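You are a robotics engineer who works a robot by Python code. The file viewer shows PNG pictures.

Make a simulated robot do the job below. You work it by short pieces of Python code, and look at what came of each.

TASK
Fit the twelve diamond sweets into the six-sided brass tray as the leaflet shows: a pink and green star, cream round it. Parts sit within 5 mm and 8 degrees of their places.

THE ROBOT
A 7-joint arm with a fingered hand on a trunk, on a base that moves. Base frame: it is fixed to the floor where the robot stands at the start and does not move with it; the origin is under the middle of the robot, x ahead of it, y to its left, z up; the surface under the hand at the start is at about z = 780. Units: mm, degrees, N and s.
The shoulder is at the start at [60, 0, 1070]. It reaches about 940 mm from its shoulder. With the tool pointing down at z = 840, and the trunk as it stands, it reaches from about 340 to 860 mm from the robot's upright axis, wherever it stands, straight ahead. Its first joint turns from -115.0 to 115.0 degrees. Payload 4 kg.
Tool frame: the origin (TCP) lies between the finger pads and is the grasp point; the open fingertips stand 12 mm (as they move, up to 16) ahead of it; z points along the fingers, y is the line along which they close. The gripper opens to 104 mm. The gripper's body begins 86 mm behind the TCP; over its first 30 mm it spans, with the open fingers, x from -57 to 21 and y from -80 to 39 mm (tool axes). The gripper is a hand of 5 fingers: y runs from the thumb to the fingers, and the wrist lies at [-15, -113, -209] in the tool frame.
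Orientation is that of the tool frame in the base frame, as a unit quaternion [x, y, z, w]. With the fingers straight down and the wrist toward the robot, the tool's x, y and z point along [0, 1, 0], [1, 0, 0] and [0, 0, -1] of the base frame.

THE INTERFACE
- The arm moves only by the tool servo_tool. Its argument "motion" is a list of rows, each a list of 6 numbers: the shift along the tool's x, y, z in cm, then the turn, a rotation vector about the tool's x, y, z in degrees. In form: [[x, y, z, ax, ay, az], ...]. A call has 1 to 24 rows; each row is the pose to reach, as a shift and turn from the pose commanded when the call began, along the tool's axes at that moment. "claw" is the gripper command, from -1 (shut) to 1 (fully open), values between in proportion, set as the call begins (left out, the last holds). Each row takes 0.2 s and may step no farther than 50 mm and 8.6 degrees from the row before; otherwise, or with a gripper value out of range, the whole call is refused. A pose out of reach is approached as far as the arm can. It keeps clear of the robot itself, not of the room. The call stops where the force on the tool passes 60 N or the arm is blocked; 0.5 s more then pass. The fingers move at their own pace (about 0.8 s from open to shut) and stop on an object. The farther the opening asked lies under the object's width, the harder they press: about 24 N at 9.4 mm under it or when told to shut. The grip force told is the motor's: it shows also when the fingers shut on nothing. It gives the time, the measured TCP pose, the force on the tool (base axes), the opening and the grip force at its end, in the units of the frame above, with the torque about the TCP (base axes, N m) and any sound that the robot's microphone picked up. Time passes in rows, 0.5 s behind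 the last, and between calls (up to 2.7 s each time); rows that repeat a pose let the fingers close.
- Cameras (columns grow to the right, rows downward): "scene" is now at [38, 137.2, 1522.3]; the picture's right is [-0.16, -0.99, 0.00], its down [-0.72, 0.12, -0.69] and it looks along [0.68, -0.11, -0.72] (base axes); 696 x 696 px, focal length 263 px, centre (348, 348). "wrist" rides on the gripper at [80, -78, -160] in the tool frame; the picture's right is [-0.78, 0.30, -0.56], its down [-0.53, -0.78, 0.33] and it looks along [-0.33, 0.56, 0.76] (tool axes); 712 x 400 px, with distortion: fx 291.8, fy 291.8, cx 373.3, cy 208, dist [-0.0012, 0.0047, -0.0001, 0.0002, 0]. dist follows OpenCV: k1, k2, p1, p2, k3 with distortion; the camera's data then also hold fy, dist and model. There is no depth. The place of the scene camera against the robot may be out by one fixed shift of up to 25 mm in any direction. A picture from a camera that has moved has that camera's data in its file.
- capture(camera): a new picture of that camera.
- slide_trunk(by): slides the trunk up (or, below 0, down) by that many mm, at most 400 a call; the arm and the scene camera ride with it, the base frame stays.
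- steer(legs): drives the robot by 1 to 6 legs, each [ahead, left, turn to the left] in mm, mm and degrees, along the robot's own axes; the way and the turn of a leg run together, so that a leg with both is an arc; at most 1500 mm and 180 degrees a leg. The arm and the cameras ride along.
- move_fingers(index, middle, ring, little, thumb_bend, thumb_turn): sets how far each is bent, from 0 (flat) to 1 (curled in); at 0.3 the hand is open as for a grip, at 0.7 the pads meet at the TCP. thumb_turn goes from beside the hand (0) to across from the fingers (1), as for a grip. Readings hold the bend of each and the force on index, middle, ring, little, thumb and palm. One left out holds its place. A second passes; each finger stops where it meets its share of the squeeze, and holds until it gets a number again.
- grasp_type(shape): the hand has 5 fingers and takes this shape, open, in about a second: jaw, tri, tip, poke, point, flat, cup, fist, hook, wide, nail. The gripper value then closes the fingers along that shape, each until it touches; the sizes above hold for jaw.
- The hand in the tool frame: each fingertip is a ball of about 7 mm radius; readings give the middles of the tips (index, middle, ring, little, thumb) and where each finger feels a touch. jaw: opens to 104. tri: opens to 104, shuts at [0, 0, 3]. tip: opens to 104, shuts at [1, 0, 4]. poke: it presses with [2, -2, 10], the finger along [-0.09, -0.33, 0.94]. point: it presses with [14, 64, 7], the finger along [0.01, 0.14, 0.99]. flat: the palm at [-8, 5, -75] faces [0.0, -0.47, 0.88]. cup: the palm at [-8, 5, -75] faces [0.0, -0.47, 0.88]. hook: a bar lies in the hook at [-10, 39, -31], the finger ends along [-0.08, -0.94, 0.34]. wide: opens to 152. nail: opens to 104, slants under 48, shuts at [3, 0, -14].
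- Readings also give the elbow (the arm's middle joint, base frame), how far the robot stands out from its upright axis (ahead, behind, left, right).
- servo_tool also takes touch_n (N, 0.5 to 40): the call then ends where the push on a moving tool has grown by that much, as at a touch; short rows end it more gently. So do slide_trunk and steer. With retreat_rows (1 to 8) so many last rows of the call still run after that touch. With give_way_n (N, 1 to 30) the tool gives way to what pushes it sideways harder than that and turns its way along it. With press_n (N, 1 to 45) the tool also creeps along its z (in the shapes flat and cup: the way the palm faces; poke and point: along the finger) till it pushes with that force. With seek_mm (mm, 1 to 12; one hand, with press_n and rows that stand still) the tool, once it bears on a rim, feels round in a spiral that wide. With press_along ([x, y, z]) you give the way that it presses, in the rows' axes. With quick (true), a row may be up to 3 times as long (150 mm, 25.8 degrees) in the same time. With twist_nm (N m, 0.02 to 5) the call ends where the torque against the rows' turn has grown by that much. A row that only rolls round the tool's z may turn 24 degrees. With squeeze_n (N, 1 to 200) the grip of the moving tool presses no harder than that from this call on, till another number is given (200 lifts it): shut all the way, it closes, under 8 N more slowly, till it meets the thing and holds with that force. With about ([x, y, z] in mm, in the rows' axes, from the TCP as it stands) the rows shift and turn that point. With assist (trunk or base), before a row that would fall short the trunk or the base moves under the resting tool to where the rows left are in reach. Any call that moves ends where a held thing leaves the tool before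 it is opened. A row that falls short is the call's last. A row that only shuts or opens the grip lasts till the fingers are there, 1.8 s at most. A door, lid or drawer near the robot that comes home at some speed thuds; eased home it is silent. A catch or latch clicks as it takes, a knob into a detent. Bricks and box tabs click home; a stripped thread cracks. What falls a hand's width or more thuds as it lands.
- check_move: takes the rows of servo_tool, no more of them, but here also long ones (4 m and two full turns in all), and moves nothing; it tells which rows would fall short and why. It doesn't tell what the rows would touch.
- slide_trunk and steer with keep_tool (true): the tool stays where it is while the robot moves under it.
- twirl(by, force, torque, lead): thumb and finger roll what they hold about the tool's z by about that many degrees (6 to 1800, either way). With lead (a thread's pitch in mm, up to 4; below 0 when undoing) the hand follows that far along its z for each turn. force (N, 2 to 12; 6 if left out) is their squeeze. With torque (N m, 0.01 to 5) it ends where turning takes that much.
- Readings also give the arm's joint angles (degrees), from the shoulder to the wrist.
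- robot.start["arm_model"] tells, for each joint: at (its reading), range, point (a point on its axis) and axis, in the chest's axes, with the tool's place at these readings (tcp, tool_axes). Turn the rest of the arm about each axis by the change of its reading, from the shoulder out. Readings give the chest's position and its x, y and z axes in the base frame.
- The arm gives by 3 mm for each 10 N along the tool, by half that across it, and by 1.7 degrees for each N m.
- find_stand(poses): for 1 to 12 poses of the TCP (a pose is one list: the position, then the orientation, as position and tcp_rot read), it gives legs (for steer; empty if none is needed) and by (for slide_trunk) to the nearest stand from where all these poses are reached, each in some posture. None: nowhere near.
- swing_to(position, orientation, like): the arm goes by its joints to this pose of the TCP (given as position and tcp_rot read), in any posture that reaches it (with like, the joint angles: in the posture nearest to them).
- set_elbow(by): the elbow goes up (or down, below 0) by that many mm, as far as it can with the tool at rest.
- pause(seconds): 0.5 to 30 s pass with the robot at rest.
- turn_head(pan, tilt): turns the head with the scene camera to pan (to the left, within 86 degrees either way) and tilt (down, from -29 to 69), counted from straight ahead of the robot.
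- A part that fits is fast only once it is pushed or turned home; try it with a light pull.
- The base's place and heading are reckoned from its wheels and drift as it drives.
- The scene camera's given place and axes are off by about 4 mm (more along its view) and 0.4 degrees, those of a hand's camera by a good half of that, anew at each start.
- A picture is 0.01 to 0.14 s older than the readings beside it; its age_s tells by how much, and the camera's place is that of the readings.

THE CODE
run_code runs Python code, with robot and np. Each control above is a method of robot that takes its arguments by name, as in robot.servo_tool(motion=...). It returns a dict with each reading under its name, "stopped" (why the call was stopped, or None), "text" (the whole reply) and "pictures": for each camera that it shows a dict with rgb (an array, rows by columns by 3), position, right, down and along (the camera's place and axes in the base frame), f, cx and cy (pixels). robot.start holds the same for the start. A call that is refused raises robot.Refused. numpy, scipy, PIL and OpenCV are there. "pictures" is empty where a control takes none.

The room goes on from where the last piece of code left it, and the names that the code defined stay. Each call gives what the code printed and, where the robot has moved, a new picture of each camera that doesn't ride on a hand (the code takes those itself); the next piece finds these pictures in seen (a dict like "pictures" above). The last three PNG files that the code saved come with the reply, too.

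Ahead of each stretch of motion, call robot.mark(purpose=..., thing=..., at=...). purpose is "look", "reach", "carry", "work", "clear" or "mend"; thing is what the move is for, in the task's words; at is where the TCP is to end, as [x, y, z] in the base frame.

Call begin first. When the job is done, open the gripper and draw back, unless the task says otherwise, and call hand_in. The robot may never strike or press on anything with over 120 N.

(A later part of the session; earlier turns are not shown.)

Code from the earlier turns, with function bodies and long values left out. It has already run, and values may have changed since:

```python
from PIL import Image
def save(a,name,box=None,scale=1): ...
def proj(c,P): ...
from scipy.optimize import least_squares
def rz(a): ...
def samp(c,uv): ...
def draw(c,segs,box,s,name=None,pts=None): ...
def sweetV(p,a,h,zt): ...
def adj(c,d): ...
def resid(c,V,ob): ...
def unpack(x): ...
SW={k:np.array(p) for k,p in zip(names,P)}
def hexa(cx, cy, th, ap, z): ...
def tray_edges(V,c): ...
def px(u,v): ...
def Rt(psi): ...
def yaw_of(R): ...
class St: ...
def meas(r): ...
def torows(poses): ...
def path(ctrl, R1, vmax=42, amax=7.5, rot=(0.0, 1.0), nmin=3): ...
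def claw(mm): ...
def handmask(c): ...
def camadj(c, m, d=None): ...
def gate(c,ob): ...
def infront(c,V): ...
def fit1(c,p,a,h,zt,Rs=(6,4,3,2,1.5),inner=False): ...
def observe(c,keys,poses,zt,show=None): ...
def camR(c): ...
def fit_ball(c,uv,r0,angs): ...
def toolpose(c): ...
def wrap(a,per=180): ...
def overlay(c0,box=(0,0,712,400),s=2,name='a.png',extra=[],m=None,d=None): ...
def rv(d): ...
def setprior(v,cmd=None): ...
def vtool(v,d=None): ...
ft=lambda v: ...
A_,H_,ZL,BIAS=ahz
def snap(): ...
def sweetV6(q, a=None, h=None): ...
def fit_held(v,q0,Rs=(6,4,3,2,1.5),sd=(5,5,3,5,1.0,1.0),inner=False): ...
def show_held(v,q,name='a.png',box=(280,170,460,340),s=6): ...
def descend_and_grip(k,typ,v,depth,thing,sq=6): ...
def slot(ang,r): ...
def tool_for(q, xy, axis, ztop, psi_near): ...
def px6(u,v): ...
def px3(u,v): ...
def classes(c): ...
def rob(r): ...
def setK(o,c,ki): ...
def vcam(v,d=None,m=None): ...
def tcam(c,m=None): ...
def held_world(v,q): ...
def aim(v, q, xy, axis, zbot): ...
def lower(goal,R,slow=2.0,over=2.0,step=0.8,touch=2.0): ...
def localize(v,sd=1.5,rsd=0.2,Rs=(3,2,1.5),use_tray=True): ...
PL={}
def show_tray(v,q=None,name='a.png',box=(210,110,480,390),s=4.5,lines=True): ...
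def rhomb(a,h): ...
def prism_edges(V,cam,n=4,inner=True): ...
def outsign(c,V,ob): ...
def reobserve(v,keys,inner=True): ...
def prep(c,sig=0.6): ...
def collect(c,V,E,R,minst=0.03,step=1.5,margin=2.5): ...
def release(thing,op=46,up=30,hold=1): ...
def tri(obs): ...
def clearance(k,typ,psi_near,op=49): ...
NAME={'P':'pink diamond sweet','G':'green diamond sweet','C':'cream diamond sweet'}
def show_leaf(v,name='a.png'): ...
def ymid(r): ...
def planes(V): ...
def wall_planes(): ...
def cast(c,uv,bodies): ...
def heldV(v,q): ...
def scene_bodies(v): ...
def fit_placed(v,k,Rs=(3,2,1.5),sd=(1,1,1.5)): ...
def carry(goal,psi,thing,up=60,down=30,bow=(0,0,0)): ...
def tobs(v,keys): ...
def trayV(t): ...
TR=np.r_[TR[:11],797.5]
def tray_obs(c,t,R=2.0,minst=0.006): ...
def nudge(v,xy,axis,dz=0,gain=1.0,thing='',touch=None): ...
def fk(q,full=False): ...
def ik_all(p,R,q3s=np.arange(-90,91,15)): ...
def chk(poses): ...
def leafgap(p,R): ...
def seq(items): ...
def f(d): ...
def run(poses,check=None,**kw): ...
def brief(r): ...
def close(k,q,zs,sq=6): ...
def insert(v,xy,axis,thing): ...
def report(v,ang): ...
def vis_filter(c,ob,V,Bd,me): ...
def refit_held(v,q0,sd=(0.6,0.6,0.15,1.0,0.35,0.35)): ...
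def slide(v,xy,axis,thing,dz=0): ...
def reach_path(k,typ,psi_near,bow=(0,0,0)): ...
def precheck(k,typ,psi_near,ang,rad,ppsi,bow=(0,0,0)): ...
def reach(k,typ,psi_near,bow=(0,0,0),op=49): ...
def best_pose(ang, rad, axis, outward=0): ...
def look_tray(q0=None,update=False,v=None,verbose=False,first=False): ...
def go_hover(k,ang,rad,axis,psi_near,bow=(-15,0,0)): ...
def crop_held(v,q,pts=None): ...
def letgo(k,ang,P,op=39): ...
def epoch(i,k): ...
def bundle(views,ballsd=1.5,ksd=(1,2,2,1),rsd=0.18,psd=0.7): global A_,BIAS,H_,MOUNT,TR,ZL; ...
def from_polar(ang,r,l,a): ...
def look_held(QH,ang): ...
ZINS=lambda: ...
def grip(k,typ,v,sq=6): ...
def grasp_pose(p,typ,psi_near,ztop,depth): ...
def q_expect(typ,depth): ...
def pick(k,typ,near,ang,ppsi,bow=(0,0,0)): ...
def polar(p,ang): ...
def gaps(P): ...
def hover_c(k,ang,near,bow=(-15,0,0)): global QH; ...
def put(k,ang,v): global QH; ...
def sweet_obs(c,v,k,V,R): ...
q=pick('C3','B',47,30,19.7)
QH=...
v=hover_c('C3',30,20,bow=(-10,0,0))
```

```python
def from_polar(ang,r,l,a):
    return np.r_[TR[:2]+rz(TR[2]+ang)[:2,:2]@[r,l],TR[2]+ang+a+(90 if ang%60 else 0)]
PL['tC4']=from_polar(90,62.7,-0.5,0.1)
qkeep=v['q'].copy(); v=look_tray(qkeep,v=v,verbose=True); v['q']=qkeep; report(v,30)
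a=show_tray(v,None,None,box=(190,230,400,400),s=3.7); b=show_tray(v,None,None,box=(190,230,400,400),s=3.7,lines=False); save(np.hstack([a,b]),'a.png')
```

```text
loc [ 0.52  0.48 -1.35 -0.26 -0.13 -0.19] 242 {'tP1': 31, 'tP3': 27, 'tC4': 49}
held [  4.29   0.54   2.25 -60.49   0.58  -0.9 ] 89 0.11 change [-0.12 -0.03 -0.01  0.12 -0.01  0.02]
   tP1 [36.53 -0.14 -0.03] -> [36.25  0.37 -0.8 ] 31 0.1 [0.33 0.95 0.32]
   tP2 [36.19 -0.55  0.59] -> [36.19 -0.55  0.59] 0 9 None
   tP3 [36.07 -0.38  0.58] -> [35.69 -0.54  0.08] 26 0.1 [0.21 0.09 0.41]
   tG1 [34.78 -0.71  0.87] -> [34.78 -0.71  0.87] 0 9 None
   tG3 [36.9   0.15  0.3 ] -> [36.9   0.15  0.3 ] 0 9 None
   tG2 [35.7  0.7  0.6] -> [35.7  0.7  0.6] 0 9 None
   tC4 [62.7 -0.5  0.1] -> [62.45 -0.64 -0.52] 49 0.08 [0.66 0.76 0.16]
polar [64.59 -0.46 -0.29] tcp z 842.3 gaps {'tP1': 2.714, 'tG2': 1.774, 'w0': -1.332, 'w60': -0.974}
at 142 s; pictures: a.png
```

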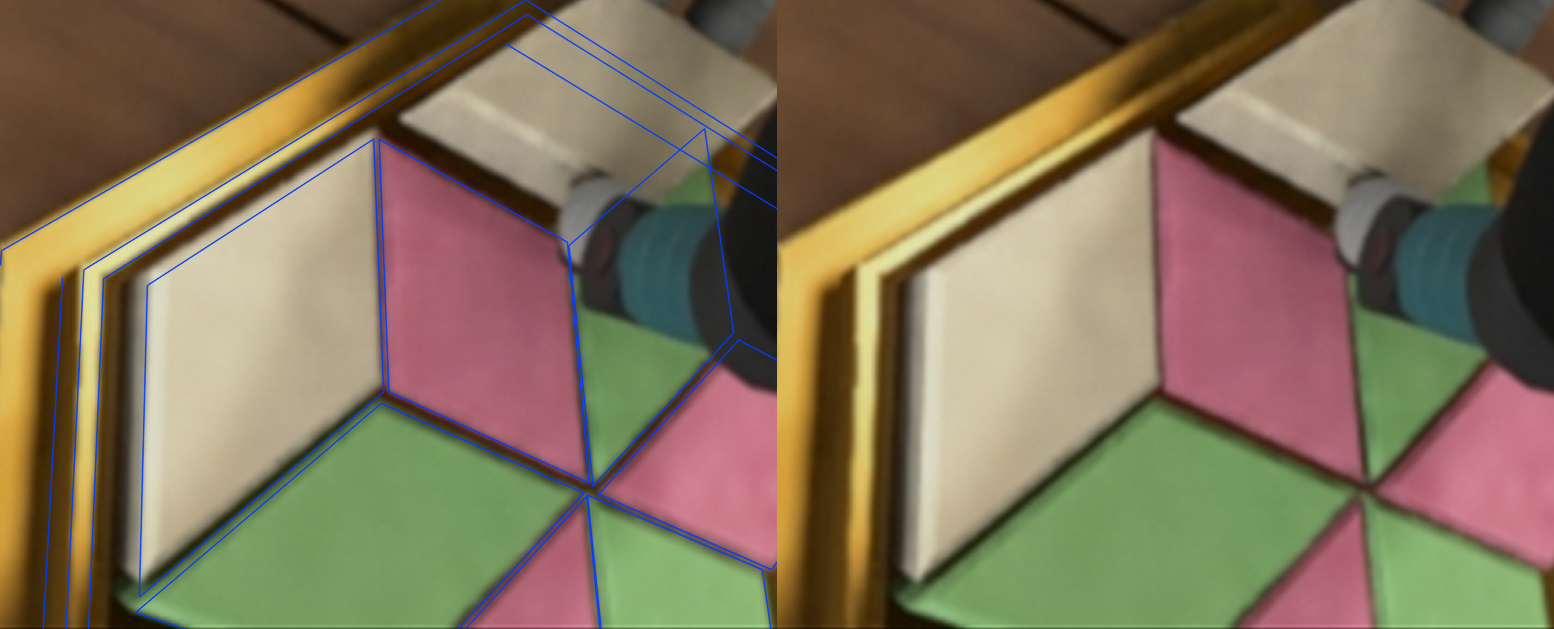

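```python
def localize(v,sd=1.0,rsd=0.2,Rs=(3,2,1.5),use_tray=True):
    for R in Rs:
        c=vcam(v); obs={}
        for k,p in list(SW.items())+[(k,p) for k,p in PL.items() if k[1]!='C']:
            V=sweetV(p,A_,H_,(TR[9] if k in PL else ZL)+H_)
            if infront(c,V):
                ob=sweet_obs(c,v,k,V,R)
                if len(ob)>12: obs[k]=(V,ob,outsign(c,V,ob))
        to=tray_obs(c,TR,R=max(R,2)) if use_tray and infront(c,trayV(TR)) else np.zeros((0,7)); TV=trayV(TR)
        def f(d):
            c=vcam(v,d)
            return np.r_[rob(np.concatenate([(resid(c,V,ob)+BIAS*sg)/(0.8 if k in PL else 0.4) for k,(V,ob,sg) in obs.items()]+[resid(c,TV,to)/1.0])),d[:3]/sd,d[3:]/rsd]
        s=least_squares(f,v['d']); v['d']=s.x
    v['to']=to; v['obs']=obs
    return s.x.round(2),np.sqrt(np.diag(np.linalg.inv(s.jac.T@s.jac))).round(2),len(to),{k:len(o[1]) for k,o in obs.items()}
v['d']=np.zeros(6); print(localize(v)); report(v,30)
PL['tC4']=from_polar(90,63.0,-1.0,0.0)
def put(k,ang,v,inward=0.5):
    global QH
    QH=v['q'].copy(); PB,xy=best_pose(ang,62.4,TR[2]+ang+90,1.5); a=np.radians(TR[2]+ang); fin=PB[:2]-inward*np.array([np.cos(a),np.sin(a)])
    r=insert(v,xy,PB[2],NAME[k[0]]); v,P=look_held(QH,ang); dz=vtool(v)[0][2]-ZINS()
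    if dz>2.5:
        print('stopped high'); show_tray(v,None,'b.png',box=(230,130,460,380),s=4,lines=False); return v,P,False
    r=slide(v,fin,PB[2],NAME[k[0]],dz=0.7 if r['stopped'] else -dz*(abs(dz)>0.5)); v,P=look_held(QH,ang)
    show_tray(v,None,'b.png',box=(230,130,460,380),s=3,lines=False)
    g=gaps(P); good=not r['stopped'] and all(x>(-0.3 if k_[0]=='w' else -0.9) for k_,x in g.items())
    if good: v=letgo(k,ang,P)
    return v,P,good
v,P,good=put('C3',30,v)
```

```text
(array([ 0.77, -0.16, -0.98,  0.26,  0.19, -0.09]), array([0.14, 0.13, 0.26, 0.15, 0.16, 0.1 ]), 242, {'tP1': 31, 'tP3': 26})
polar [64.3  -0.95 -0.19] tcp z 842.7 gaps {'tP1': 2.718, 'tG2': 1.324, 'w0': -1.3, 'w60': -0.422}
best [62.63  0.17  0.  ] {'tP1': 0.728, 'tG2': 0.535, 'w0': 0.735, 'w60': 0.563}
t 143.2 pos [ 655.9 -216.6  829.8] yaw 20.0 err [-1.   1.7 -0.2] F [0.0, 0.0, -0.9] open 31.5 ff [2.8, 3.2, 6.0] q [38, 57, 15, 73, 33, 30, -78] | stopped None 
loc [-0.83 -0.24 -0.34  0.02 -0.21  0.02] 262 {'tP3': 28}
held [  4.47   0.34   2.27 -60.5    0.62  -0.93] 42 0.15 change [ 0.06 -0.23  0.01  0.11  0.03 -0.01]
   tP3 [36.07 -0.38  0.58] -> [35.69 -0.77  0.64] 29 0.07 [0.18 0.08 0.39]
   tC4 [63. -1.  0.] -> [63.65 -0.61  1.14] 52 0.04 [0.63 0.78 0.15]
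polar [63.15  2.62  0.02] tcp z 829.8 gaps {'tP1': -0.061, 'tG2': 2.227, 'w0': 1.505, 'w60': -1.112}
t 144.0 pos [ 657.4 -219.6  829.8] yaw 20.1 err [-0.7  1.   0.8] F [0.3, -0.8, -0.3] open 31.5 ff [2.8, 3.3, 6.0] q [38, 58, 15, 73, 33, 31, -78] | stopped None 
loc [-0.31  0.03 -0.38  0.34  0.02  0.05] 268 {'tP3': 28}
held [  4.42   0.31   2.27 -60.45   0.61  -0.92] 56 0.14 change [ 0.01 -0.27  0.01  0.16  0.02 -0.01]
   tP3 [36.07 -0.38  0.58] -> [35.75 -0.75  0.92] 30 0.07 [0.18 0.08 0.38]
   tC4 [63. -1.  0.] -> [63.2  -0.88  1.18] 51 0.04 [0.63 0.78 0.14]
polar [62.59 -0.64  0.11] tcp z 829.4 gaps {'tP1': 1.039, 'tG2': 0.152, 'w0': 0.304, 'w60': 0.982}
t 146.1 pos [ 657.6 -219.2  850.6] yaw 20.1 err [-0.5  1.4 -0.4] F [-0.7, 0.2, 0.6] open 38.5 ff [0.1, 0.0, 0.1] q [37, 55, 14, 73, 33, 32, -76] | stopped None 
loc [-0.13  0.03 -0.33  0.23 -0.01 -0.12] 238 {'tP3': 21}
   tP1 [36.53 -0.14 -0.03] -> [36.53 -0.14 -0.03] 0 9 None
   tP2 [36.19 -0.55  0.59] -> [36.19 -0.55  0.59] 0 9 None
   tP3 [36.07 -0.38  0.58] -> [36.13 -0.48  0.59] 21 0.06 [0.99 0.19 0.43]
   tG1 [34.78 -0.71  0.87] -> [34.78 -0.71  0.87] 0 9 None
   tG3 [36.9   0.15  0.3 ] -> [37.46 -0.1   0.51] 11 0.08 [0.42 0.57 0.92]
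   tG2 [35.7  0.7  0.6] -> [35.7  0.7  0.6] 0 9 None
   tC4 [63. -1.  0.] -> [63. -1.  0.] 0 9 None
   tC3 [62.59 -0.64  0.11] -> [62.59 -0.64  0.11] 0 9 None
at 146 s; pictures: scene, b.png, a.png
```

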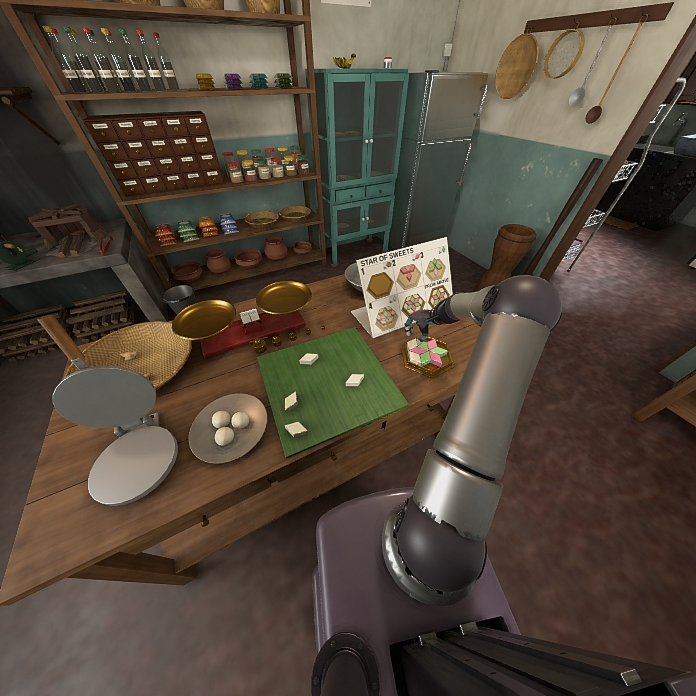

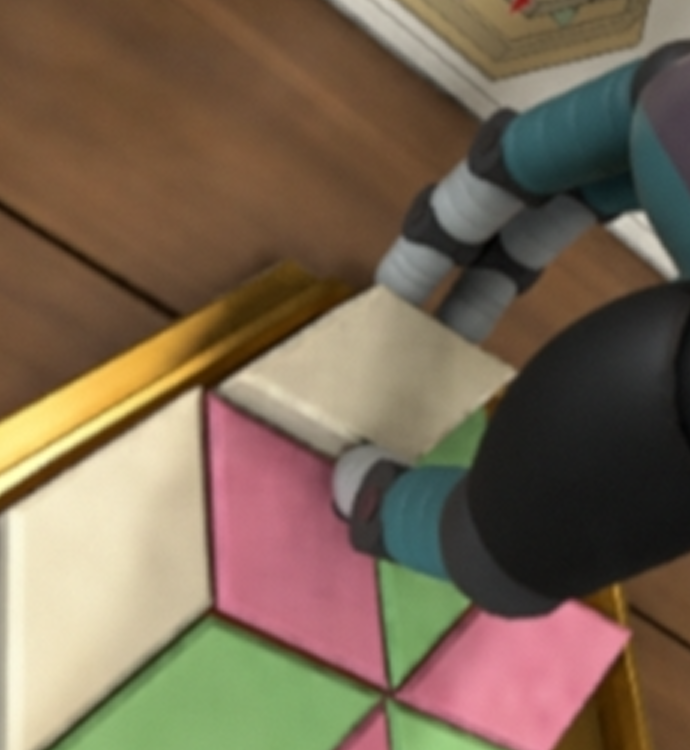

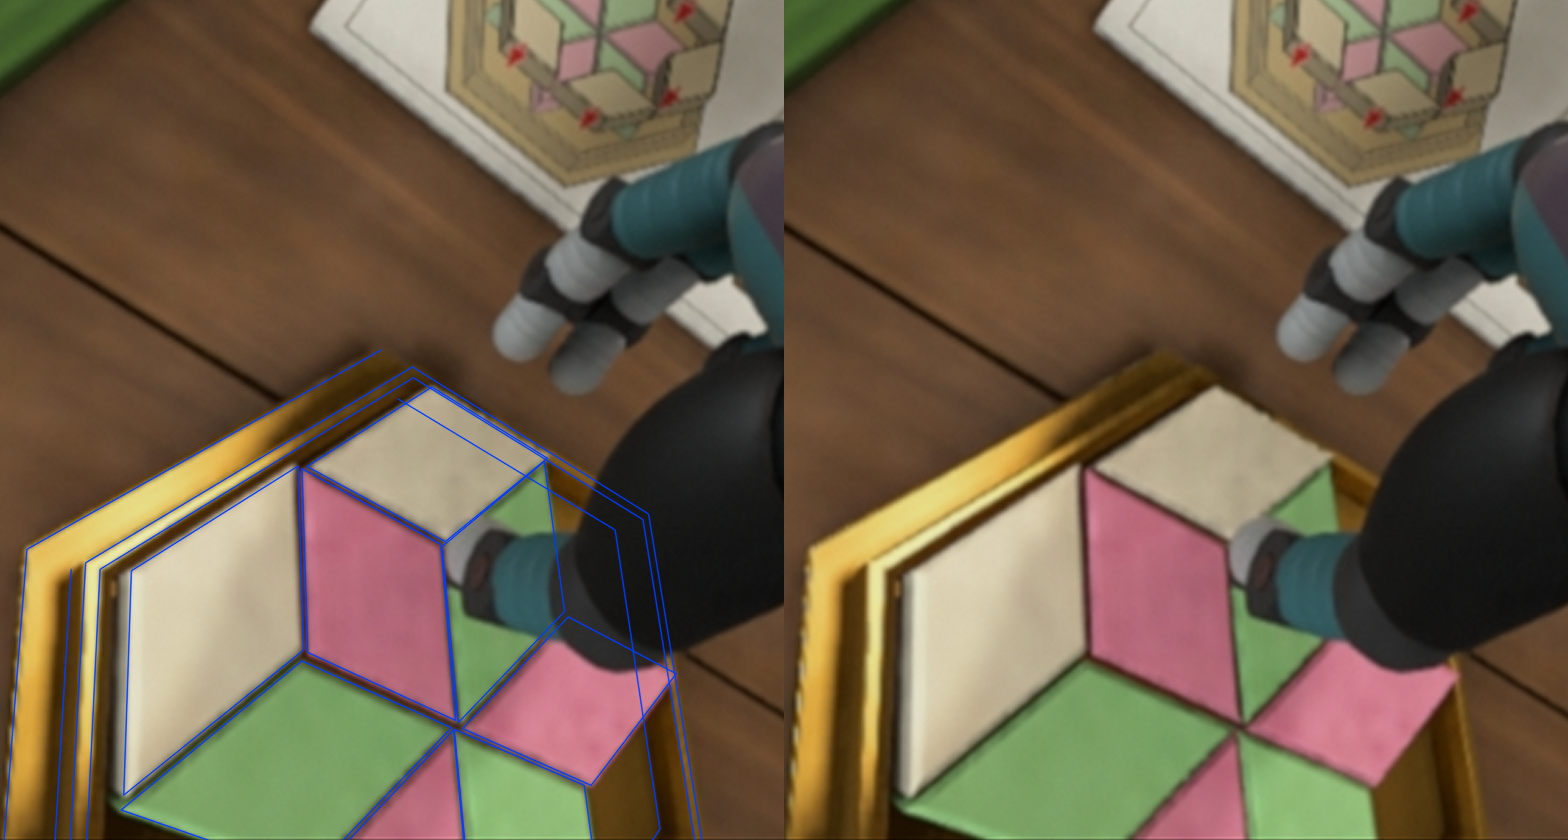

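```python
def put(k,ang,v,inward=0.5):
    global QH
    QH=v['q'].copy(); PB,xy=best_pose(ang,62.4,TR[2]+ang+90,2.0); a=np.radians(TR[2]+ang); fin=PB[:2]-inward*np.array([np.cos(a),np.sin(a)])
    r=insert(v,xy,PB[2],NAME[k[0]]); v,P=look_held(QH,ang); dz=vtool(v)[0][2]-ZINS()
    if dz>2.5:
        print('stopped high'); show_tray(v,None,'b.png',box=(230,130,460,380),s=4,lines=False); return v,P,False
    r=slide(v,fin,PB[2],NAME[k[0]],dz=0.7 if r['stopped'] else -dz*(abs(dz)>0.5)); v,P=look_held(QH,ang)
    show_tray(v,None,'b.png',box=(230,130,460,380),s=3,lines=False)
    g=gaps(P); good=not r['stopped'] and all(x>(-0.3 if k_[0]=='w' else -0.9) for k_,x in g.items())
    if good: v=letgo(k,ang,P)
    return v,P,good
def fetch(k,typ,near,ang,ppsi,bow=(0,0,0),cbow=(-15,0,0)):
    global QH
    q=pick(k,typ,near,ang,ppsi,bow)
    if q is None: return None
    Image.open('b.png').save('c.png'); QH=q.copy(); SW.pop(k)
    return hover_c(k,ang,ppsi,cbow)
v=fetch('C2','A',45,150,19.7,bow=(-15,0,0))
```

```text
13 every row is in reach
t 149.8 pos [654.  172.7 843.7] yaw 44.8 err [ 0.5  0.7 -1.7] F [-0.5, -0.3, 0.5] open 46.5 ff [0.1, 0.1, 0.0] q [3, 52, 18, 82, 27, 20, -64] | stopped None 
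loc (array([ 0.31, -0.6 , -0.61,  0.19, -0.13, -0.11]), array([0.14, 0.09, 0.12, 0.1 , 0.14, 0.04]), 0, {'C2': 140, 'C5': 146})
target [-0.04 -0.07 -0.38] 139 0.11 ok True
t 151.4 pos [654.  173.2 814.9] yaw 44.8 err [ 1.2  1.  -1.6] F [-0.4, -0.2, -1.1] open 46.5 ff [0.1, 0.1, 0.0] q [4, 56, 19, 82, 27, 17, -66] | stopped None 
loc (array([-0.03, -0.59,  0.11,  0.16, -0.19, -0.03]), array([0.08, 0.06, 0.1 , 0.1 , 0.12, 0.04]), 0, {'C2': 137, 'C5': 127})
before closing [-4.2  0.6  3.4 60.2  0.3  0. ] 144 0.08 zs 3.0374372869184754
t 152.6 pos [654.  173.2 815. ] yaw 44.8 err [ 1.2  1.  -1.5] F [0.0, 0.8, 0.4] open 31.4 ff [2.8, 2.2, 5.2] q [4, 56, 19, 82, 27, 17, -66] | stopped None 
held [-4.1   1.14  3.09 60.04  0.53  0.17] 106 0.08 finger mid 0.47 ['touch: [[7.9, 17.4, 3.5], [-8.2, 18.0, 3.6], -, -, [0.4, -18.1, 3.0]]']
t 157.0 pos [ 549.4 -247.9  845.8] yaw 19.7 err [0.1 0.6 1.2] F [0.8, -0.1, -0.4] open 31.7 ff [2.8, 2.4, 5.2] q [54, 49, 23, 91, 33, 27, -89] | stopped None 
loc [ 0.05  0.07  0.2  -0.02 -0.16 -0.18] 221 {}
held [-4.64  0.5   3.02 60.71  0.51  0.03] 57 0.15 change [-0.54 -0.63 -0.08  0.66 -0.02 -0.14]
   tC3 [62.59 -0.64  0.11] -> [63.81 -2.42  0.82] 16 0.04 [0.26 0.55 0.95]
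polar [65.31  0.56  0.1 ] tcp z 845.4 gaps {'tP2': 2.63, 'tG3': 3.136, 'w120': -1.443, 'w180': -1.971}
at 157 s; pictures: scene, c.png, b.png, a.png
```

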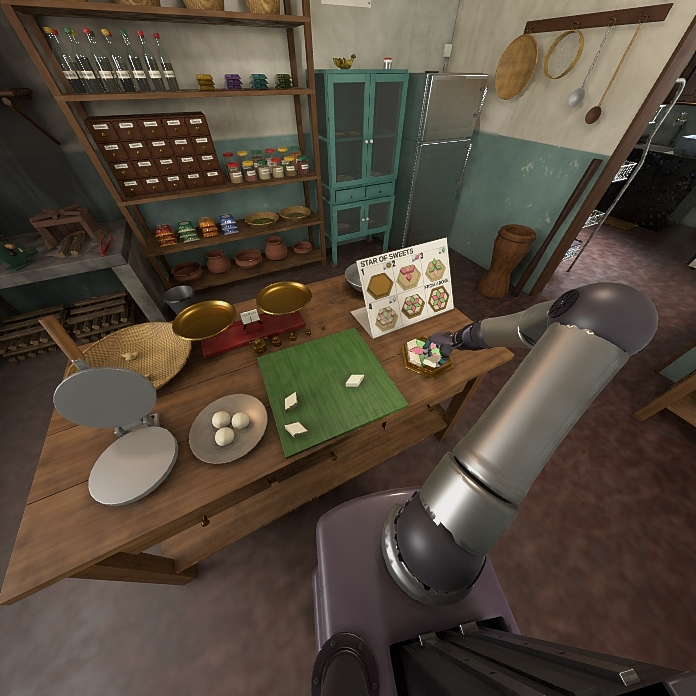

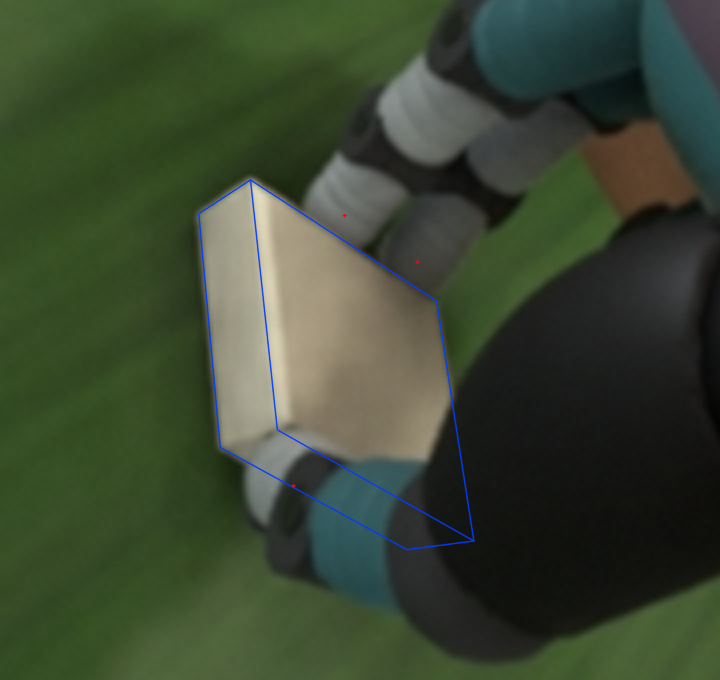

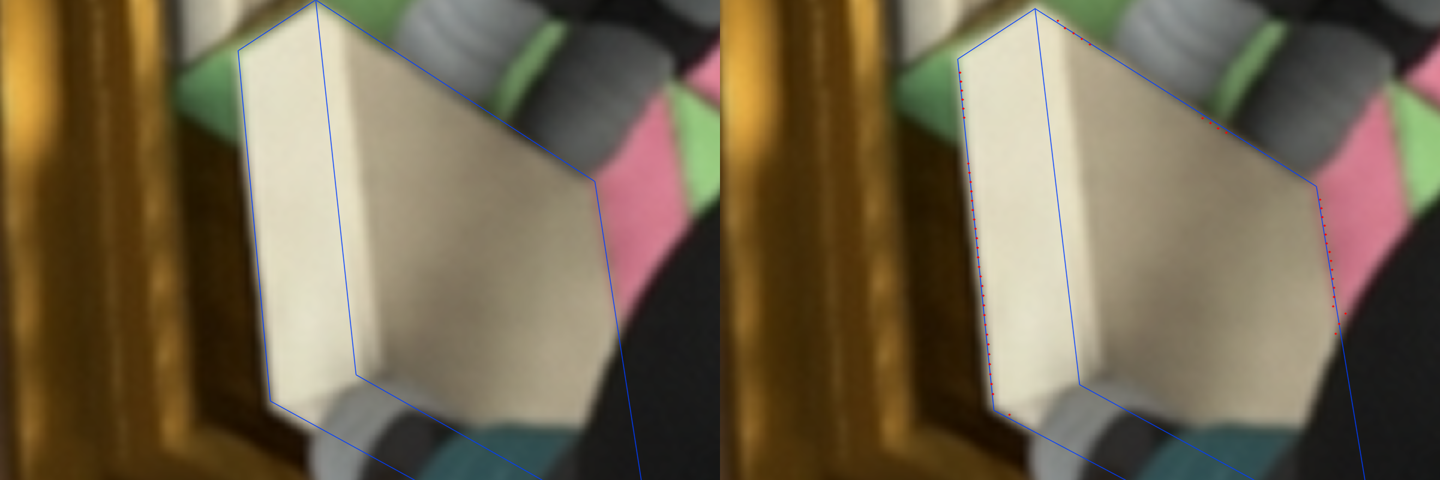

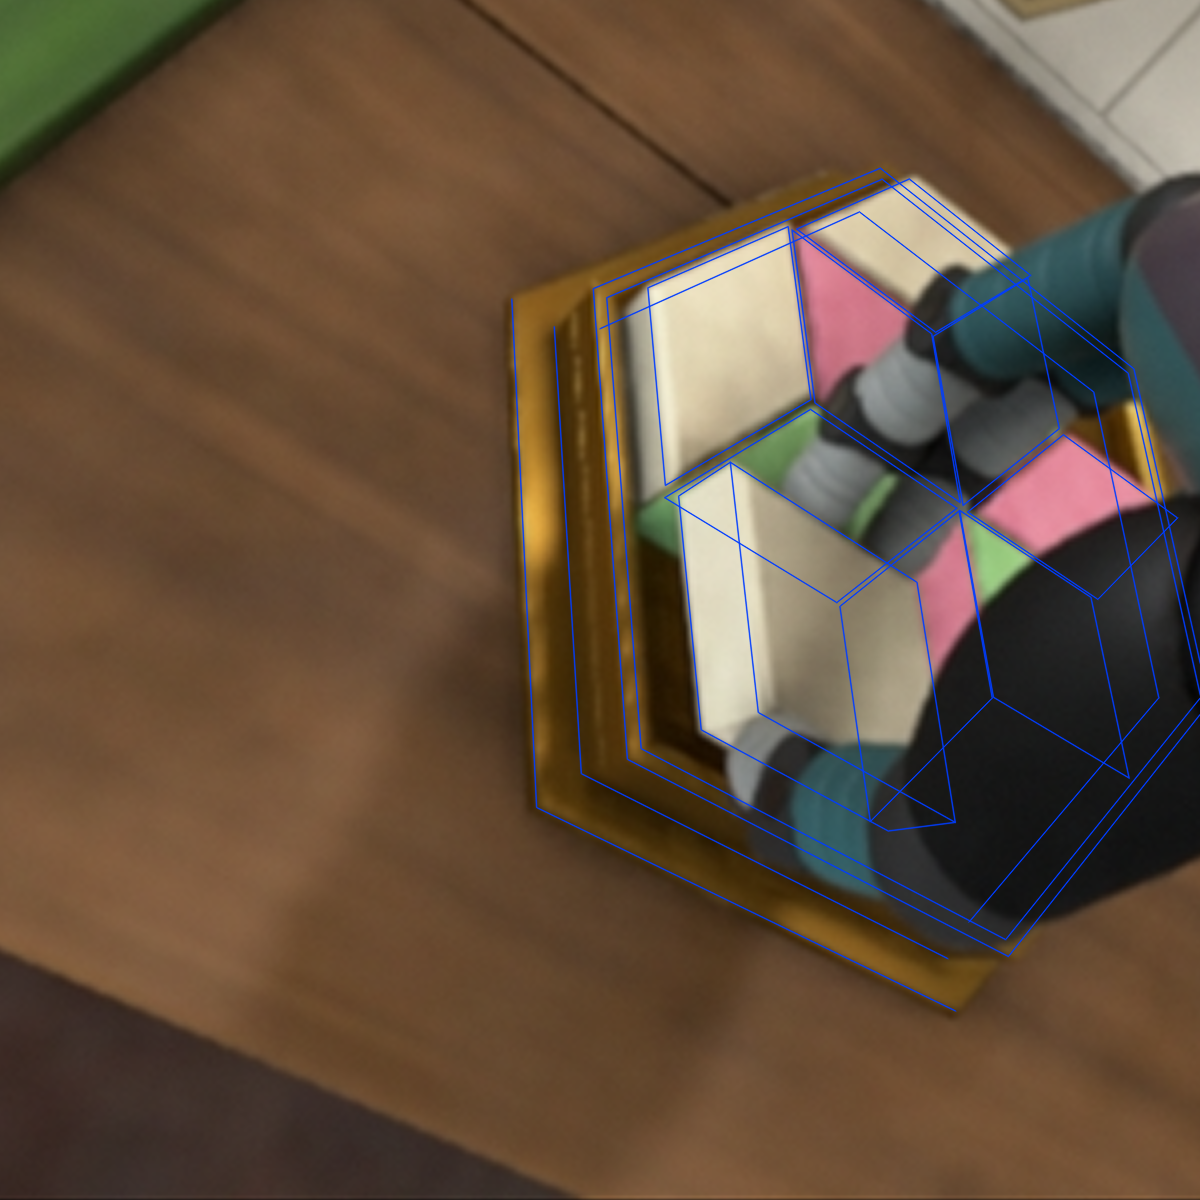

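```python
v,P,good=put('C2',150,v)
```

```text
best [62.7   0.04  0.  ] {'tP2': 0.594, 'tG3': 0.564, 'w120': 0.61, 'w180': 0.571}
t 158.8 pos [ 548.3 -247.2  828.2] yaw 19.2 err [-1.7  0.9  0.1] F [-0.2, -0.2, -0.8] open 31.2 ff [3.0, 2.2, 5.1] q [55, 51, 24, 91, 34, 25, -90] | stopped None 
loc [ 0.79 -0.12 -0.3   0.04 -0.09 -0.11] 204 {}
held [-4.41  0.47  3.08 59.79  0.52  0.15] 53 0.08 change [-0.1  -0.41  0.02 -0.52  0.    0.04]
   tC4 [63. -1.  0.] -> [62.57 -1.12  0.63] 29 0.05 [0.35 0.41 0.39]
   tC3 [62.59 -0.64  0.11] -> [63.69 -2.31  0.69] 19 0.04 [0.24 0.49 0.8 ]
polar [64.53  0.05 -0.24] tcp z 828.2 gaps {'tP2': 2.141, 'tG3': 2.02, 'w120': -1.012, 'w180': -1.144}
t 159.5 pos [ 551.5 -248.2  828.3] yaw 19.2 err [-0.8  0.3 -0.4] F [-0.1, -0.2, -0.2] open 31.2 ff [2.9, 2.2, 5.0] q [54, 51, 24, 91, 34, 26, -90] | stopped None 
loc [-0.21  0.1  -0.4   0.06 -0.15 -0.39] 212 {}
held [-4.34  0.53  3.08 59.83  0.52  0.15] 57 0.08 change [-0.02 -0.35  0.02 -0.48 -0.    0.04]
   tC4 [63. -1.  0.] -> [62.79 -1.12  0.93] 30 0.04 [0.28 0.32 0.36]
   tC3 [62.59 -0.64  0.11] -> [63.57 -2.24  0.89] 19 0.04 [0.24 0.48 0.8 ]
polar [62.77  0.14 -0.46] tcp z 828.3 gaps {'tP2': 0.524, 'tG3': 0.428, 'w120': 0.521, 'w180': 0.221}
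t 161.5 pos [ 551.7 -247.2  851. ] yaw 19.7 err [-0.6  1.3  0.3] F [0.7, -0.4, -0.1] open 38.1 ff [0.1, 0.0, 0.0] q [54, 48, 23, 91, 33, 28, -88] | stopped None 
loc [ 0.02  0.03  0.38  0.1  -0.12 -0.02] 226 {'C1': 29}
   tP1 [36.53 -0.14 -0.03] -> [36.53 -0.14 -0.03] 0 9 None
   tP2 [36.19 -0.55  0.59] -> [36.19 -0.55  0.59] 0 9 None
   tP3 [36.07 -0.38  0.58] -> [36.07 -0.38  0.58] 0 9 None
   tG1 [34.78 -0.71  0.87] -> [34.78 -0.71  0.87] 0 9 None
   tG3 [36.9   0.15  0.3 ] -> [36.9   0.15  0.3 ] 0 9 None
   tG2 [35.7  0.7  0.6] -> [35.7  0.7  0.6] 0 9 None
   tC4 [63. -1.  0.] -> [62.83 -1.11  0.94] 26 0.05 [0.29 0.33 0.42]
   tC3 [62.59 -0.64  0.11] -> [64.21 -2.51  0.76] 12 0.1 [0.27 0.5  1.2 ]
   tC2 [62.77  0.14 -0.46] -> [62.77  0.14 -0.46] 0 9 None
at 162 s; pictures: scene, b.png, a.png
```

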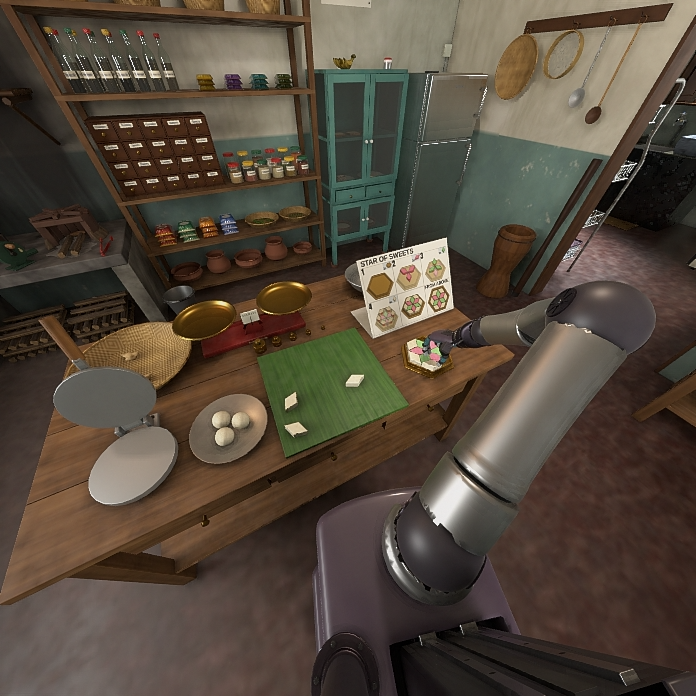

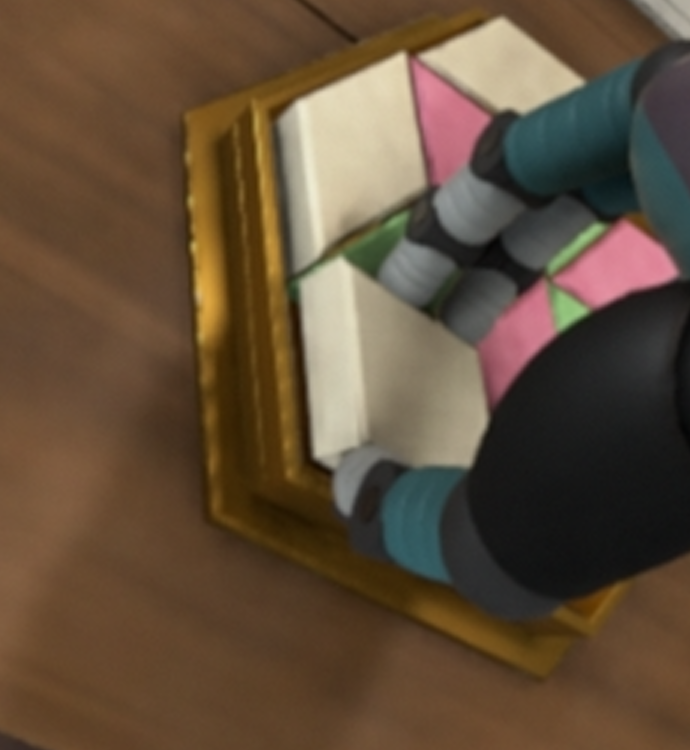

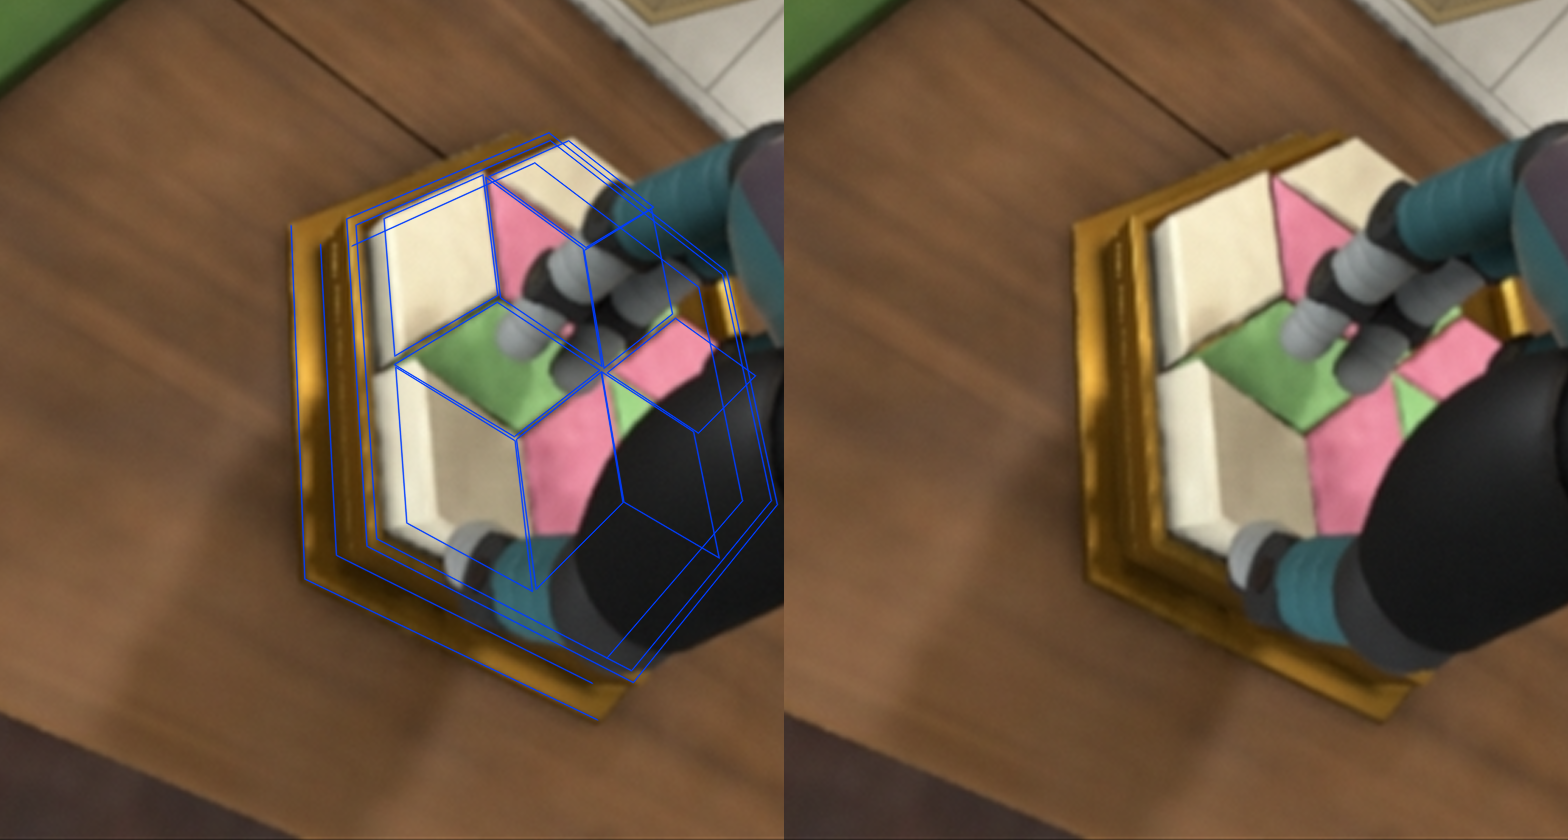

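```python
Vc2=v
def sweetW(x):
    R=rv(np.array([x[4],x[5],0]))@rz(x[3]); return rhomb(A_,H_)@R.T+x[:3]
a=show_tray(v,None,None,box=(300,200,400,320),s=7.5); b=show_tray(v,None,None,box=(300,200,400,320),s=7.5,lines=False); save(np.hstack([a,b]),'a.png')
c=vcam(v); V=sweetV(PL['tC2'],A_,H_,TR[9]+H_); print(((proj(c,V)-[300,200])*7.5+3.25).round(0)); print(V.round(1))
```

```text
[[160. 233.]
 [189. 650.]
 [526. 834.]
 [479. 430.]
 [ 85. 281.]
 [108. 674.]
 [428. 844.]
 [390. 464.]
 [185. 258.]
 [213. 636.]
 [517. 803.]
 [475. 437.]]
[[ 559.9 -218.   814.1]
 [ 533.5 -248.6  814.1]
 [ 546.8 -286.8  814.1]
 [ 573.2 -256.2  814.1]
 [ 559.9 -218.   795.2]
 [ 533.5 -248.6  795.2]
 [ 546.8 -286.8  795.2]
 [ 573.2 -256.2  795.2]
 [ 559.3 -221.3  815.8]
 [ 535.4 -249.   815.8]
 [ 547.4 -283.5  815.8]
 [ 571.3 -255.8  815.8]]
at 162 s; pictures: a.png
```

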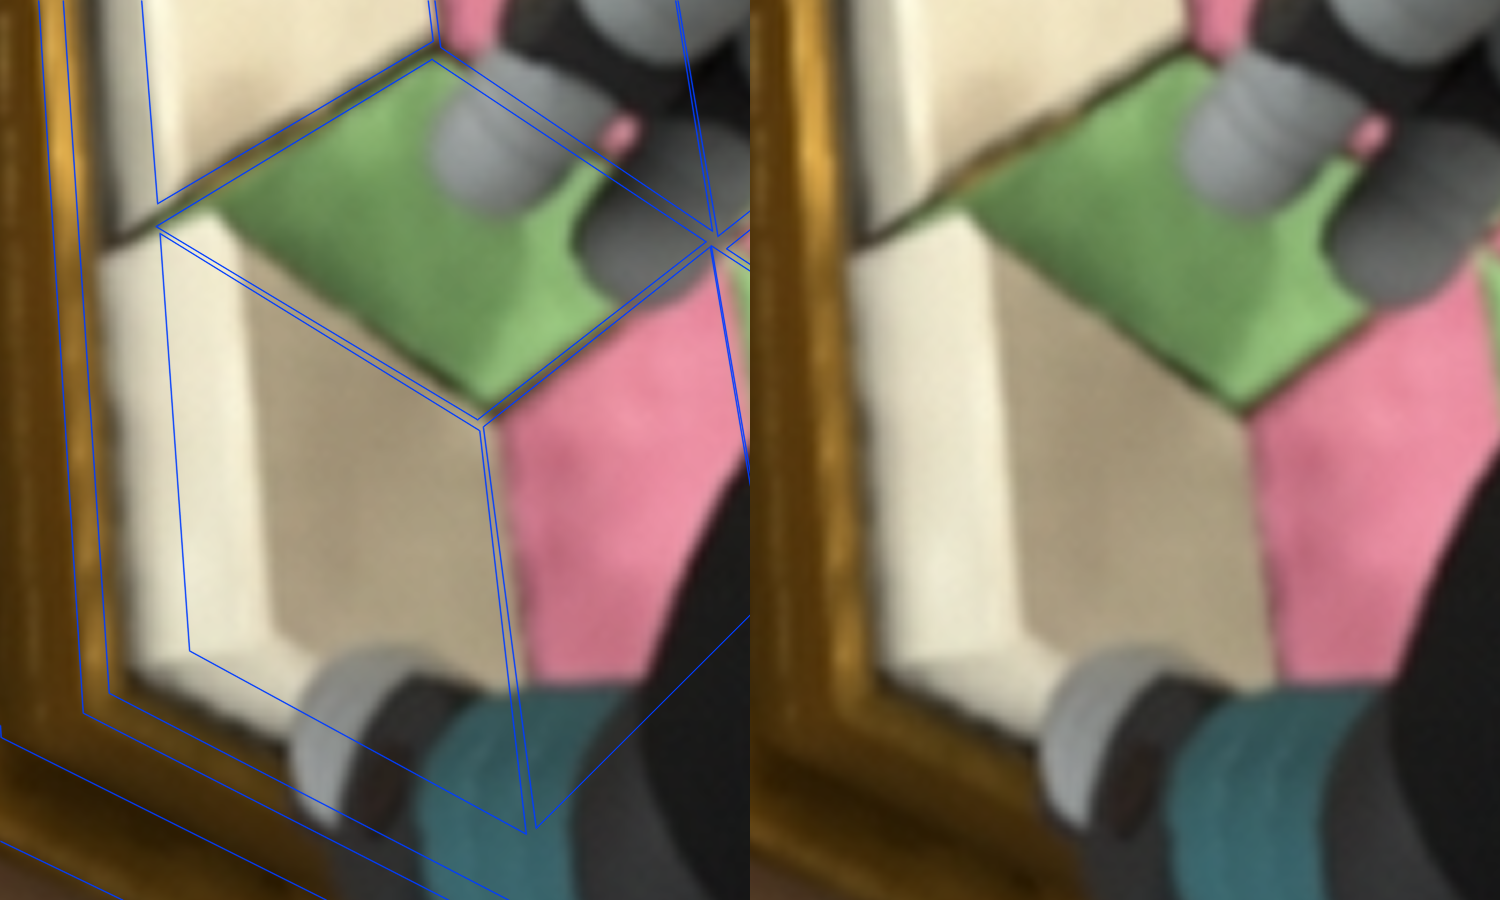

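```python
import inspect
v=snap(); loc=localize(v); print(loc)
Image.fromarray(v['c']['rgb']).resize((1424,800),Image.LANCZOS).save('c.png')
show_tray(v,None,'a.png',box=(270,170,430,350),s=6,lines=False)
show_tray(v,None,'b.png',box=(270,170,430,350),s=6,lines=True)
print(vtool(v))
```

```text
(array([ 0.02,  0.04,  0.39,  0.1 , -0.11, -0.02]), array([0.15, 0.21, 0.38, 0.11, 0.15, 0.04]), 226, {'C1': 29})
(array([ 551.99076179, -247.78797391,  851.21716167]), array([[-0.33779178,  0.94122086, -0.00012031],
       [ 0.94121281,  0.33778941,  0.00409324],
       [ 0.00389328,  0.00126943, -0.99999162]]))
at 162 s; pictures: c.png, a.png, b.png
```

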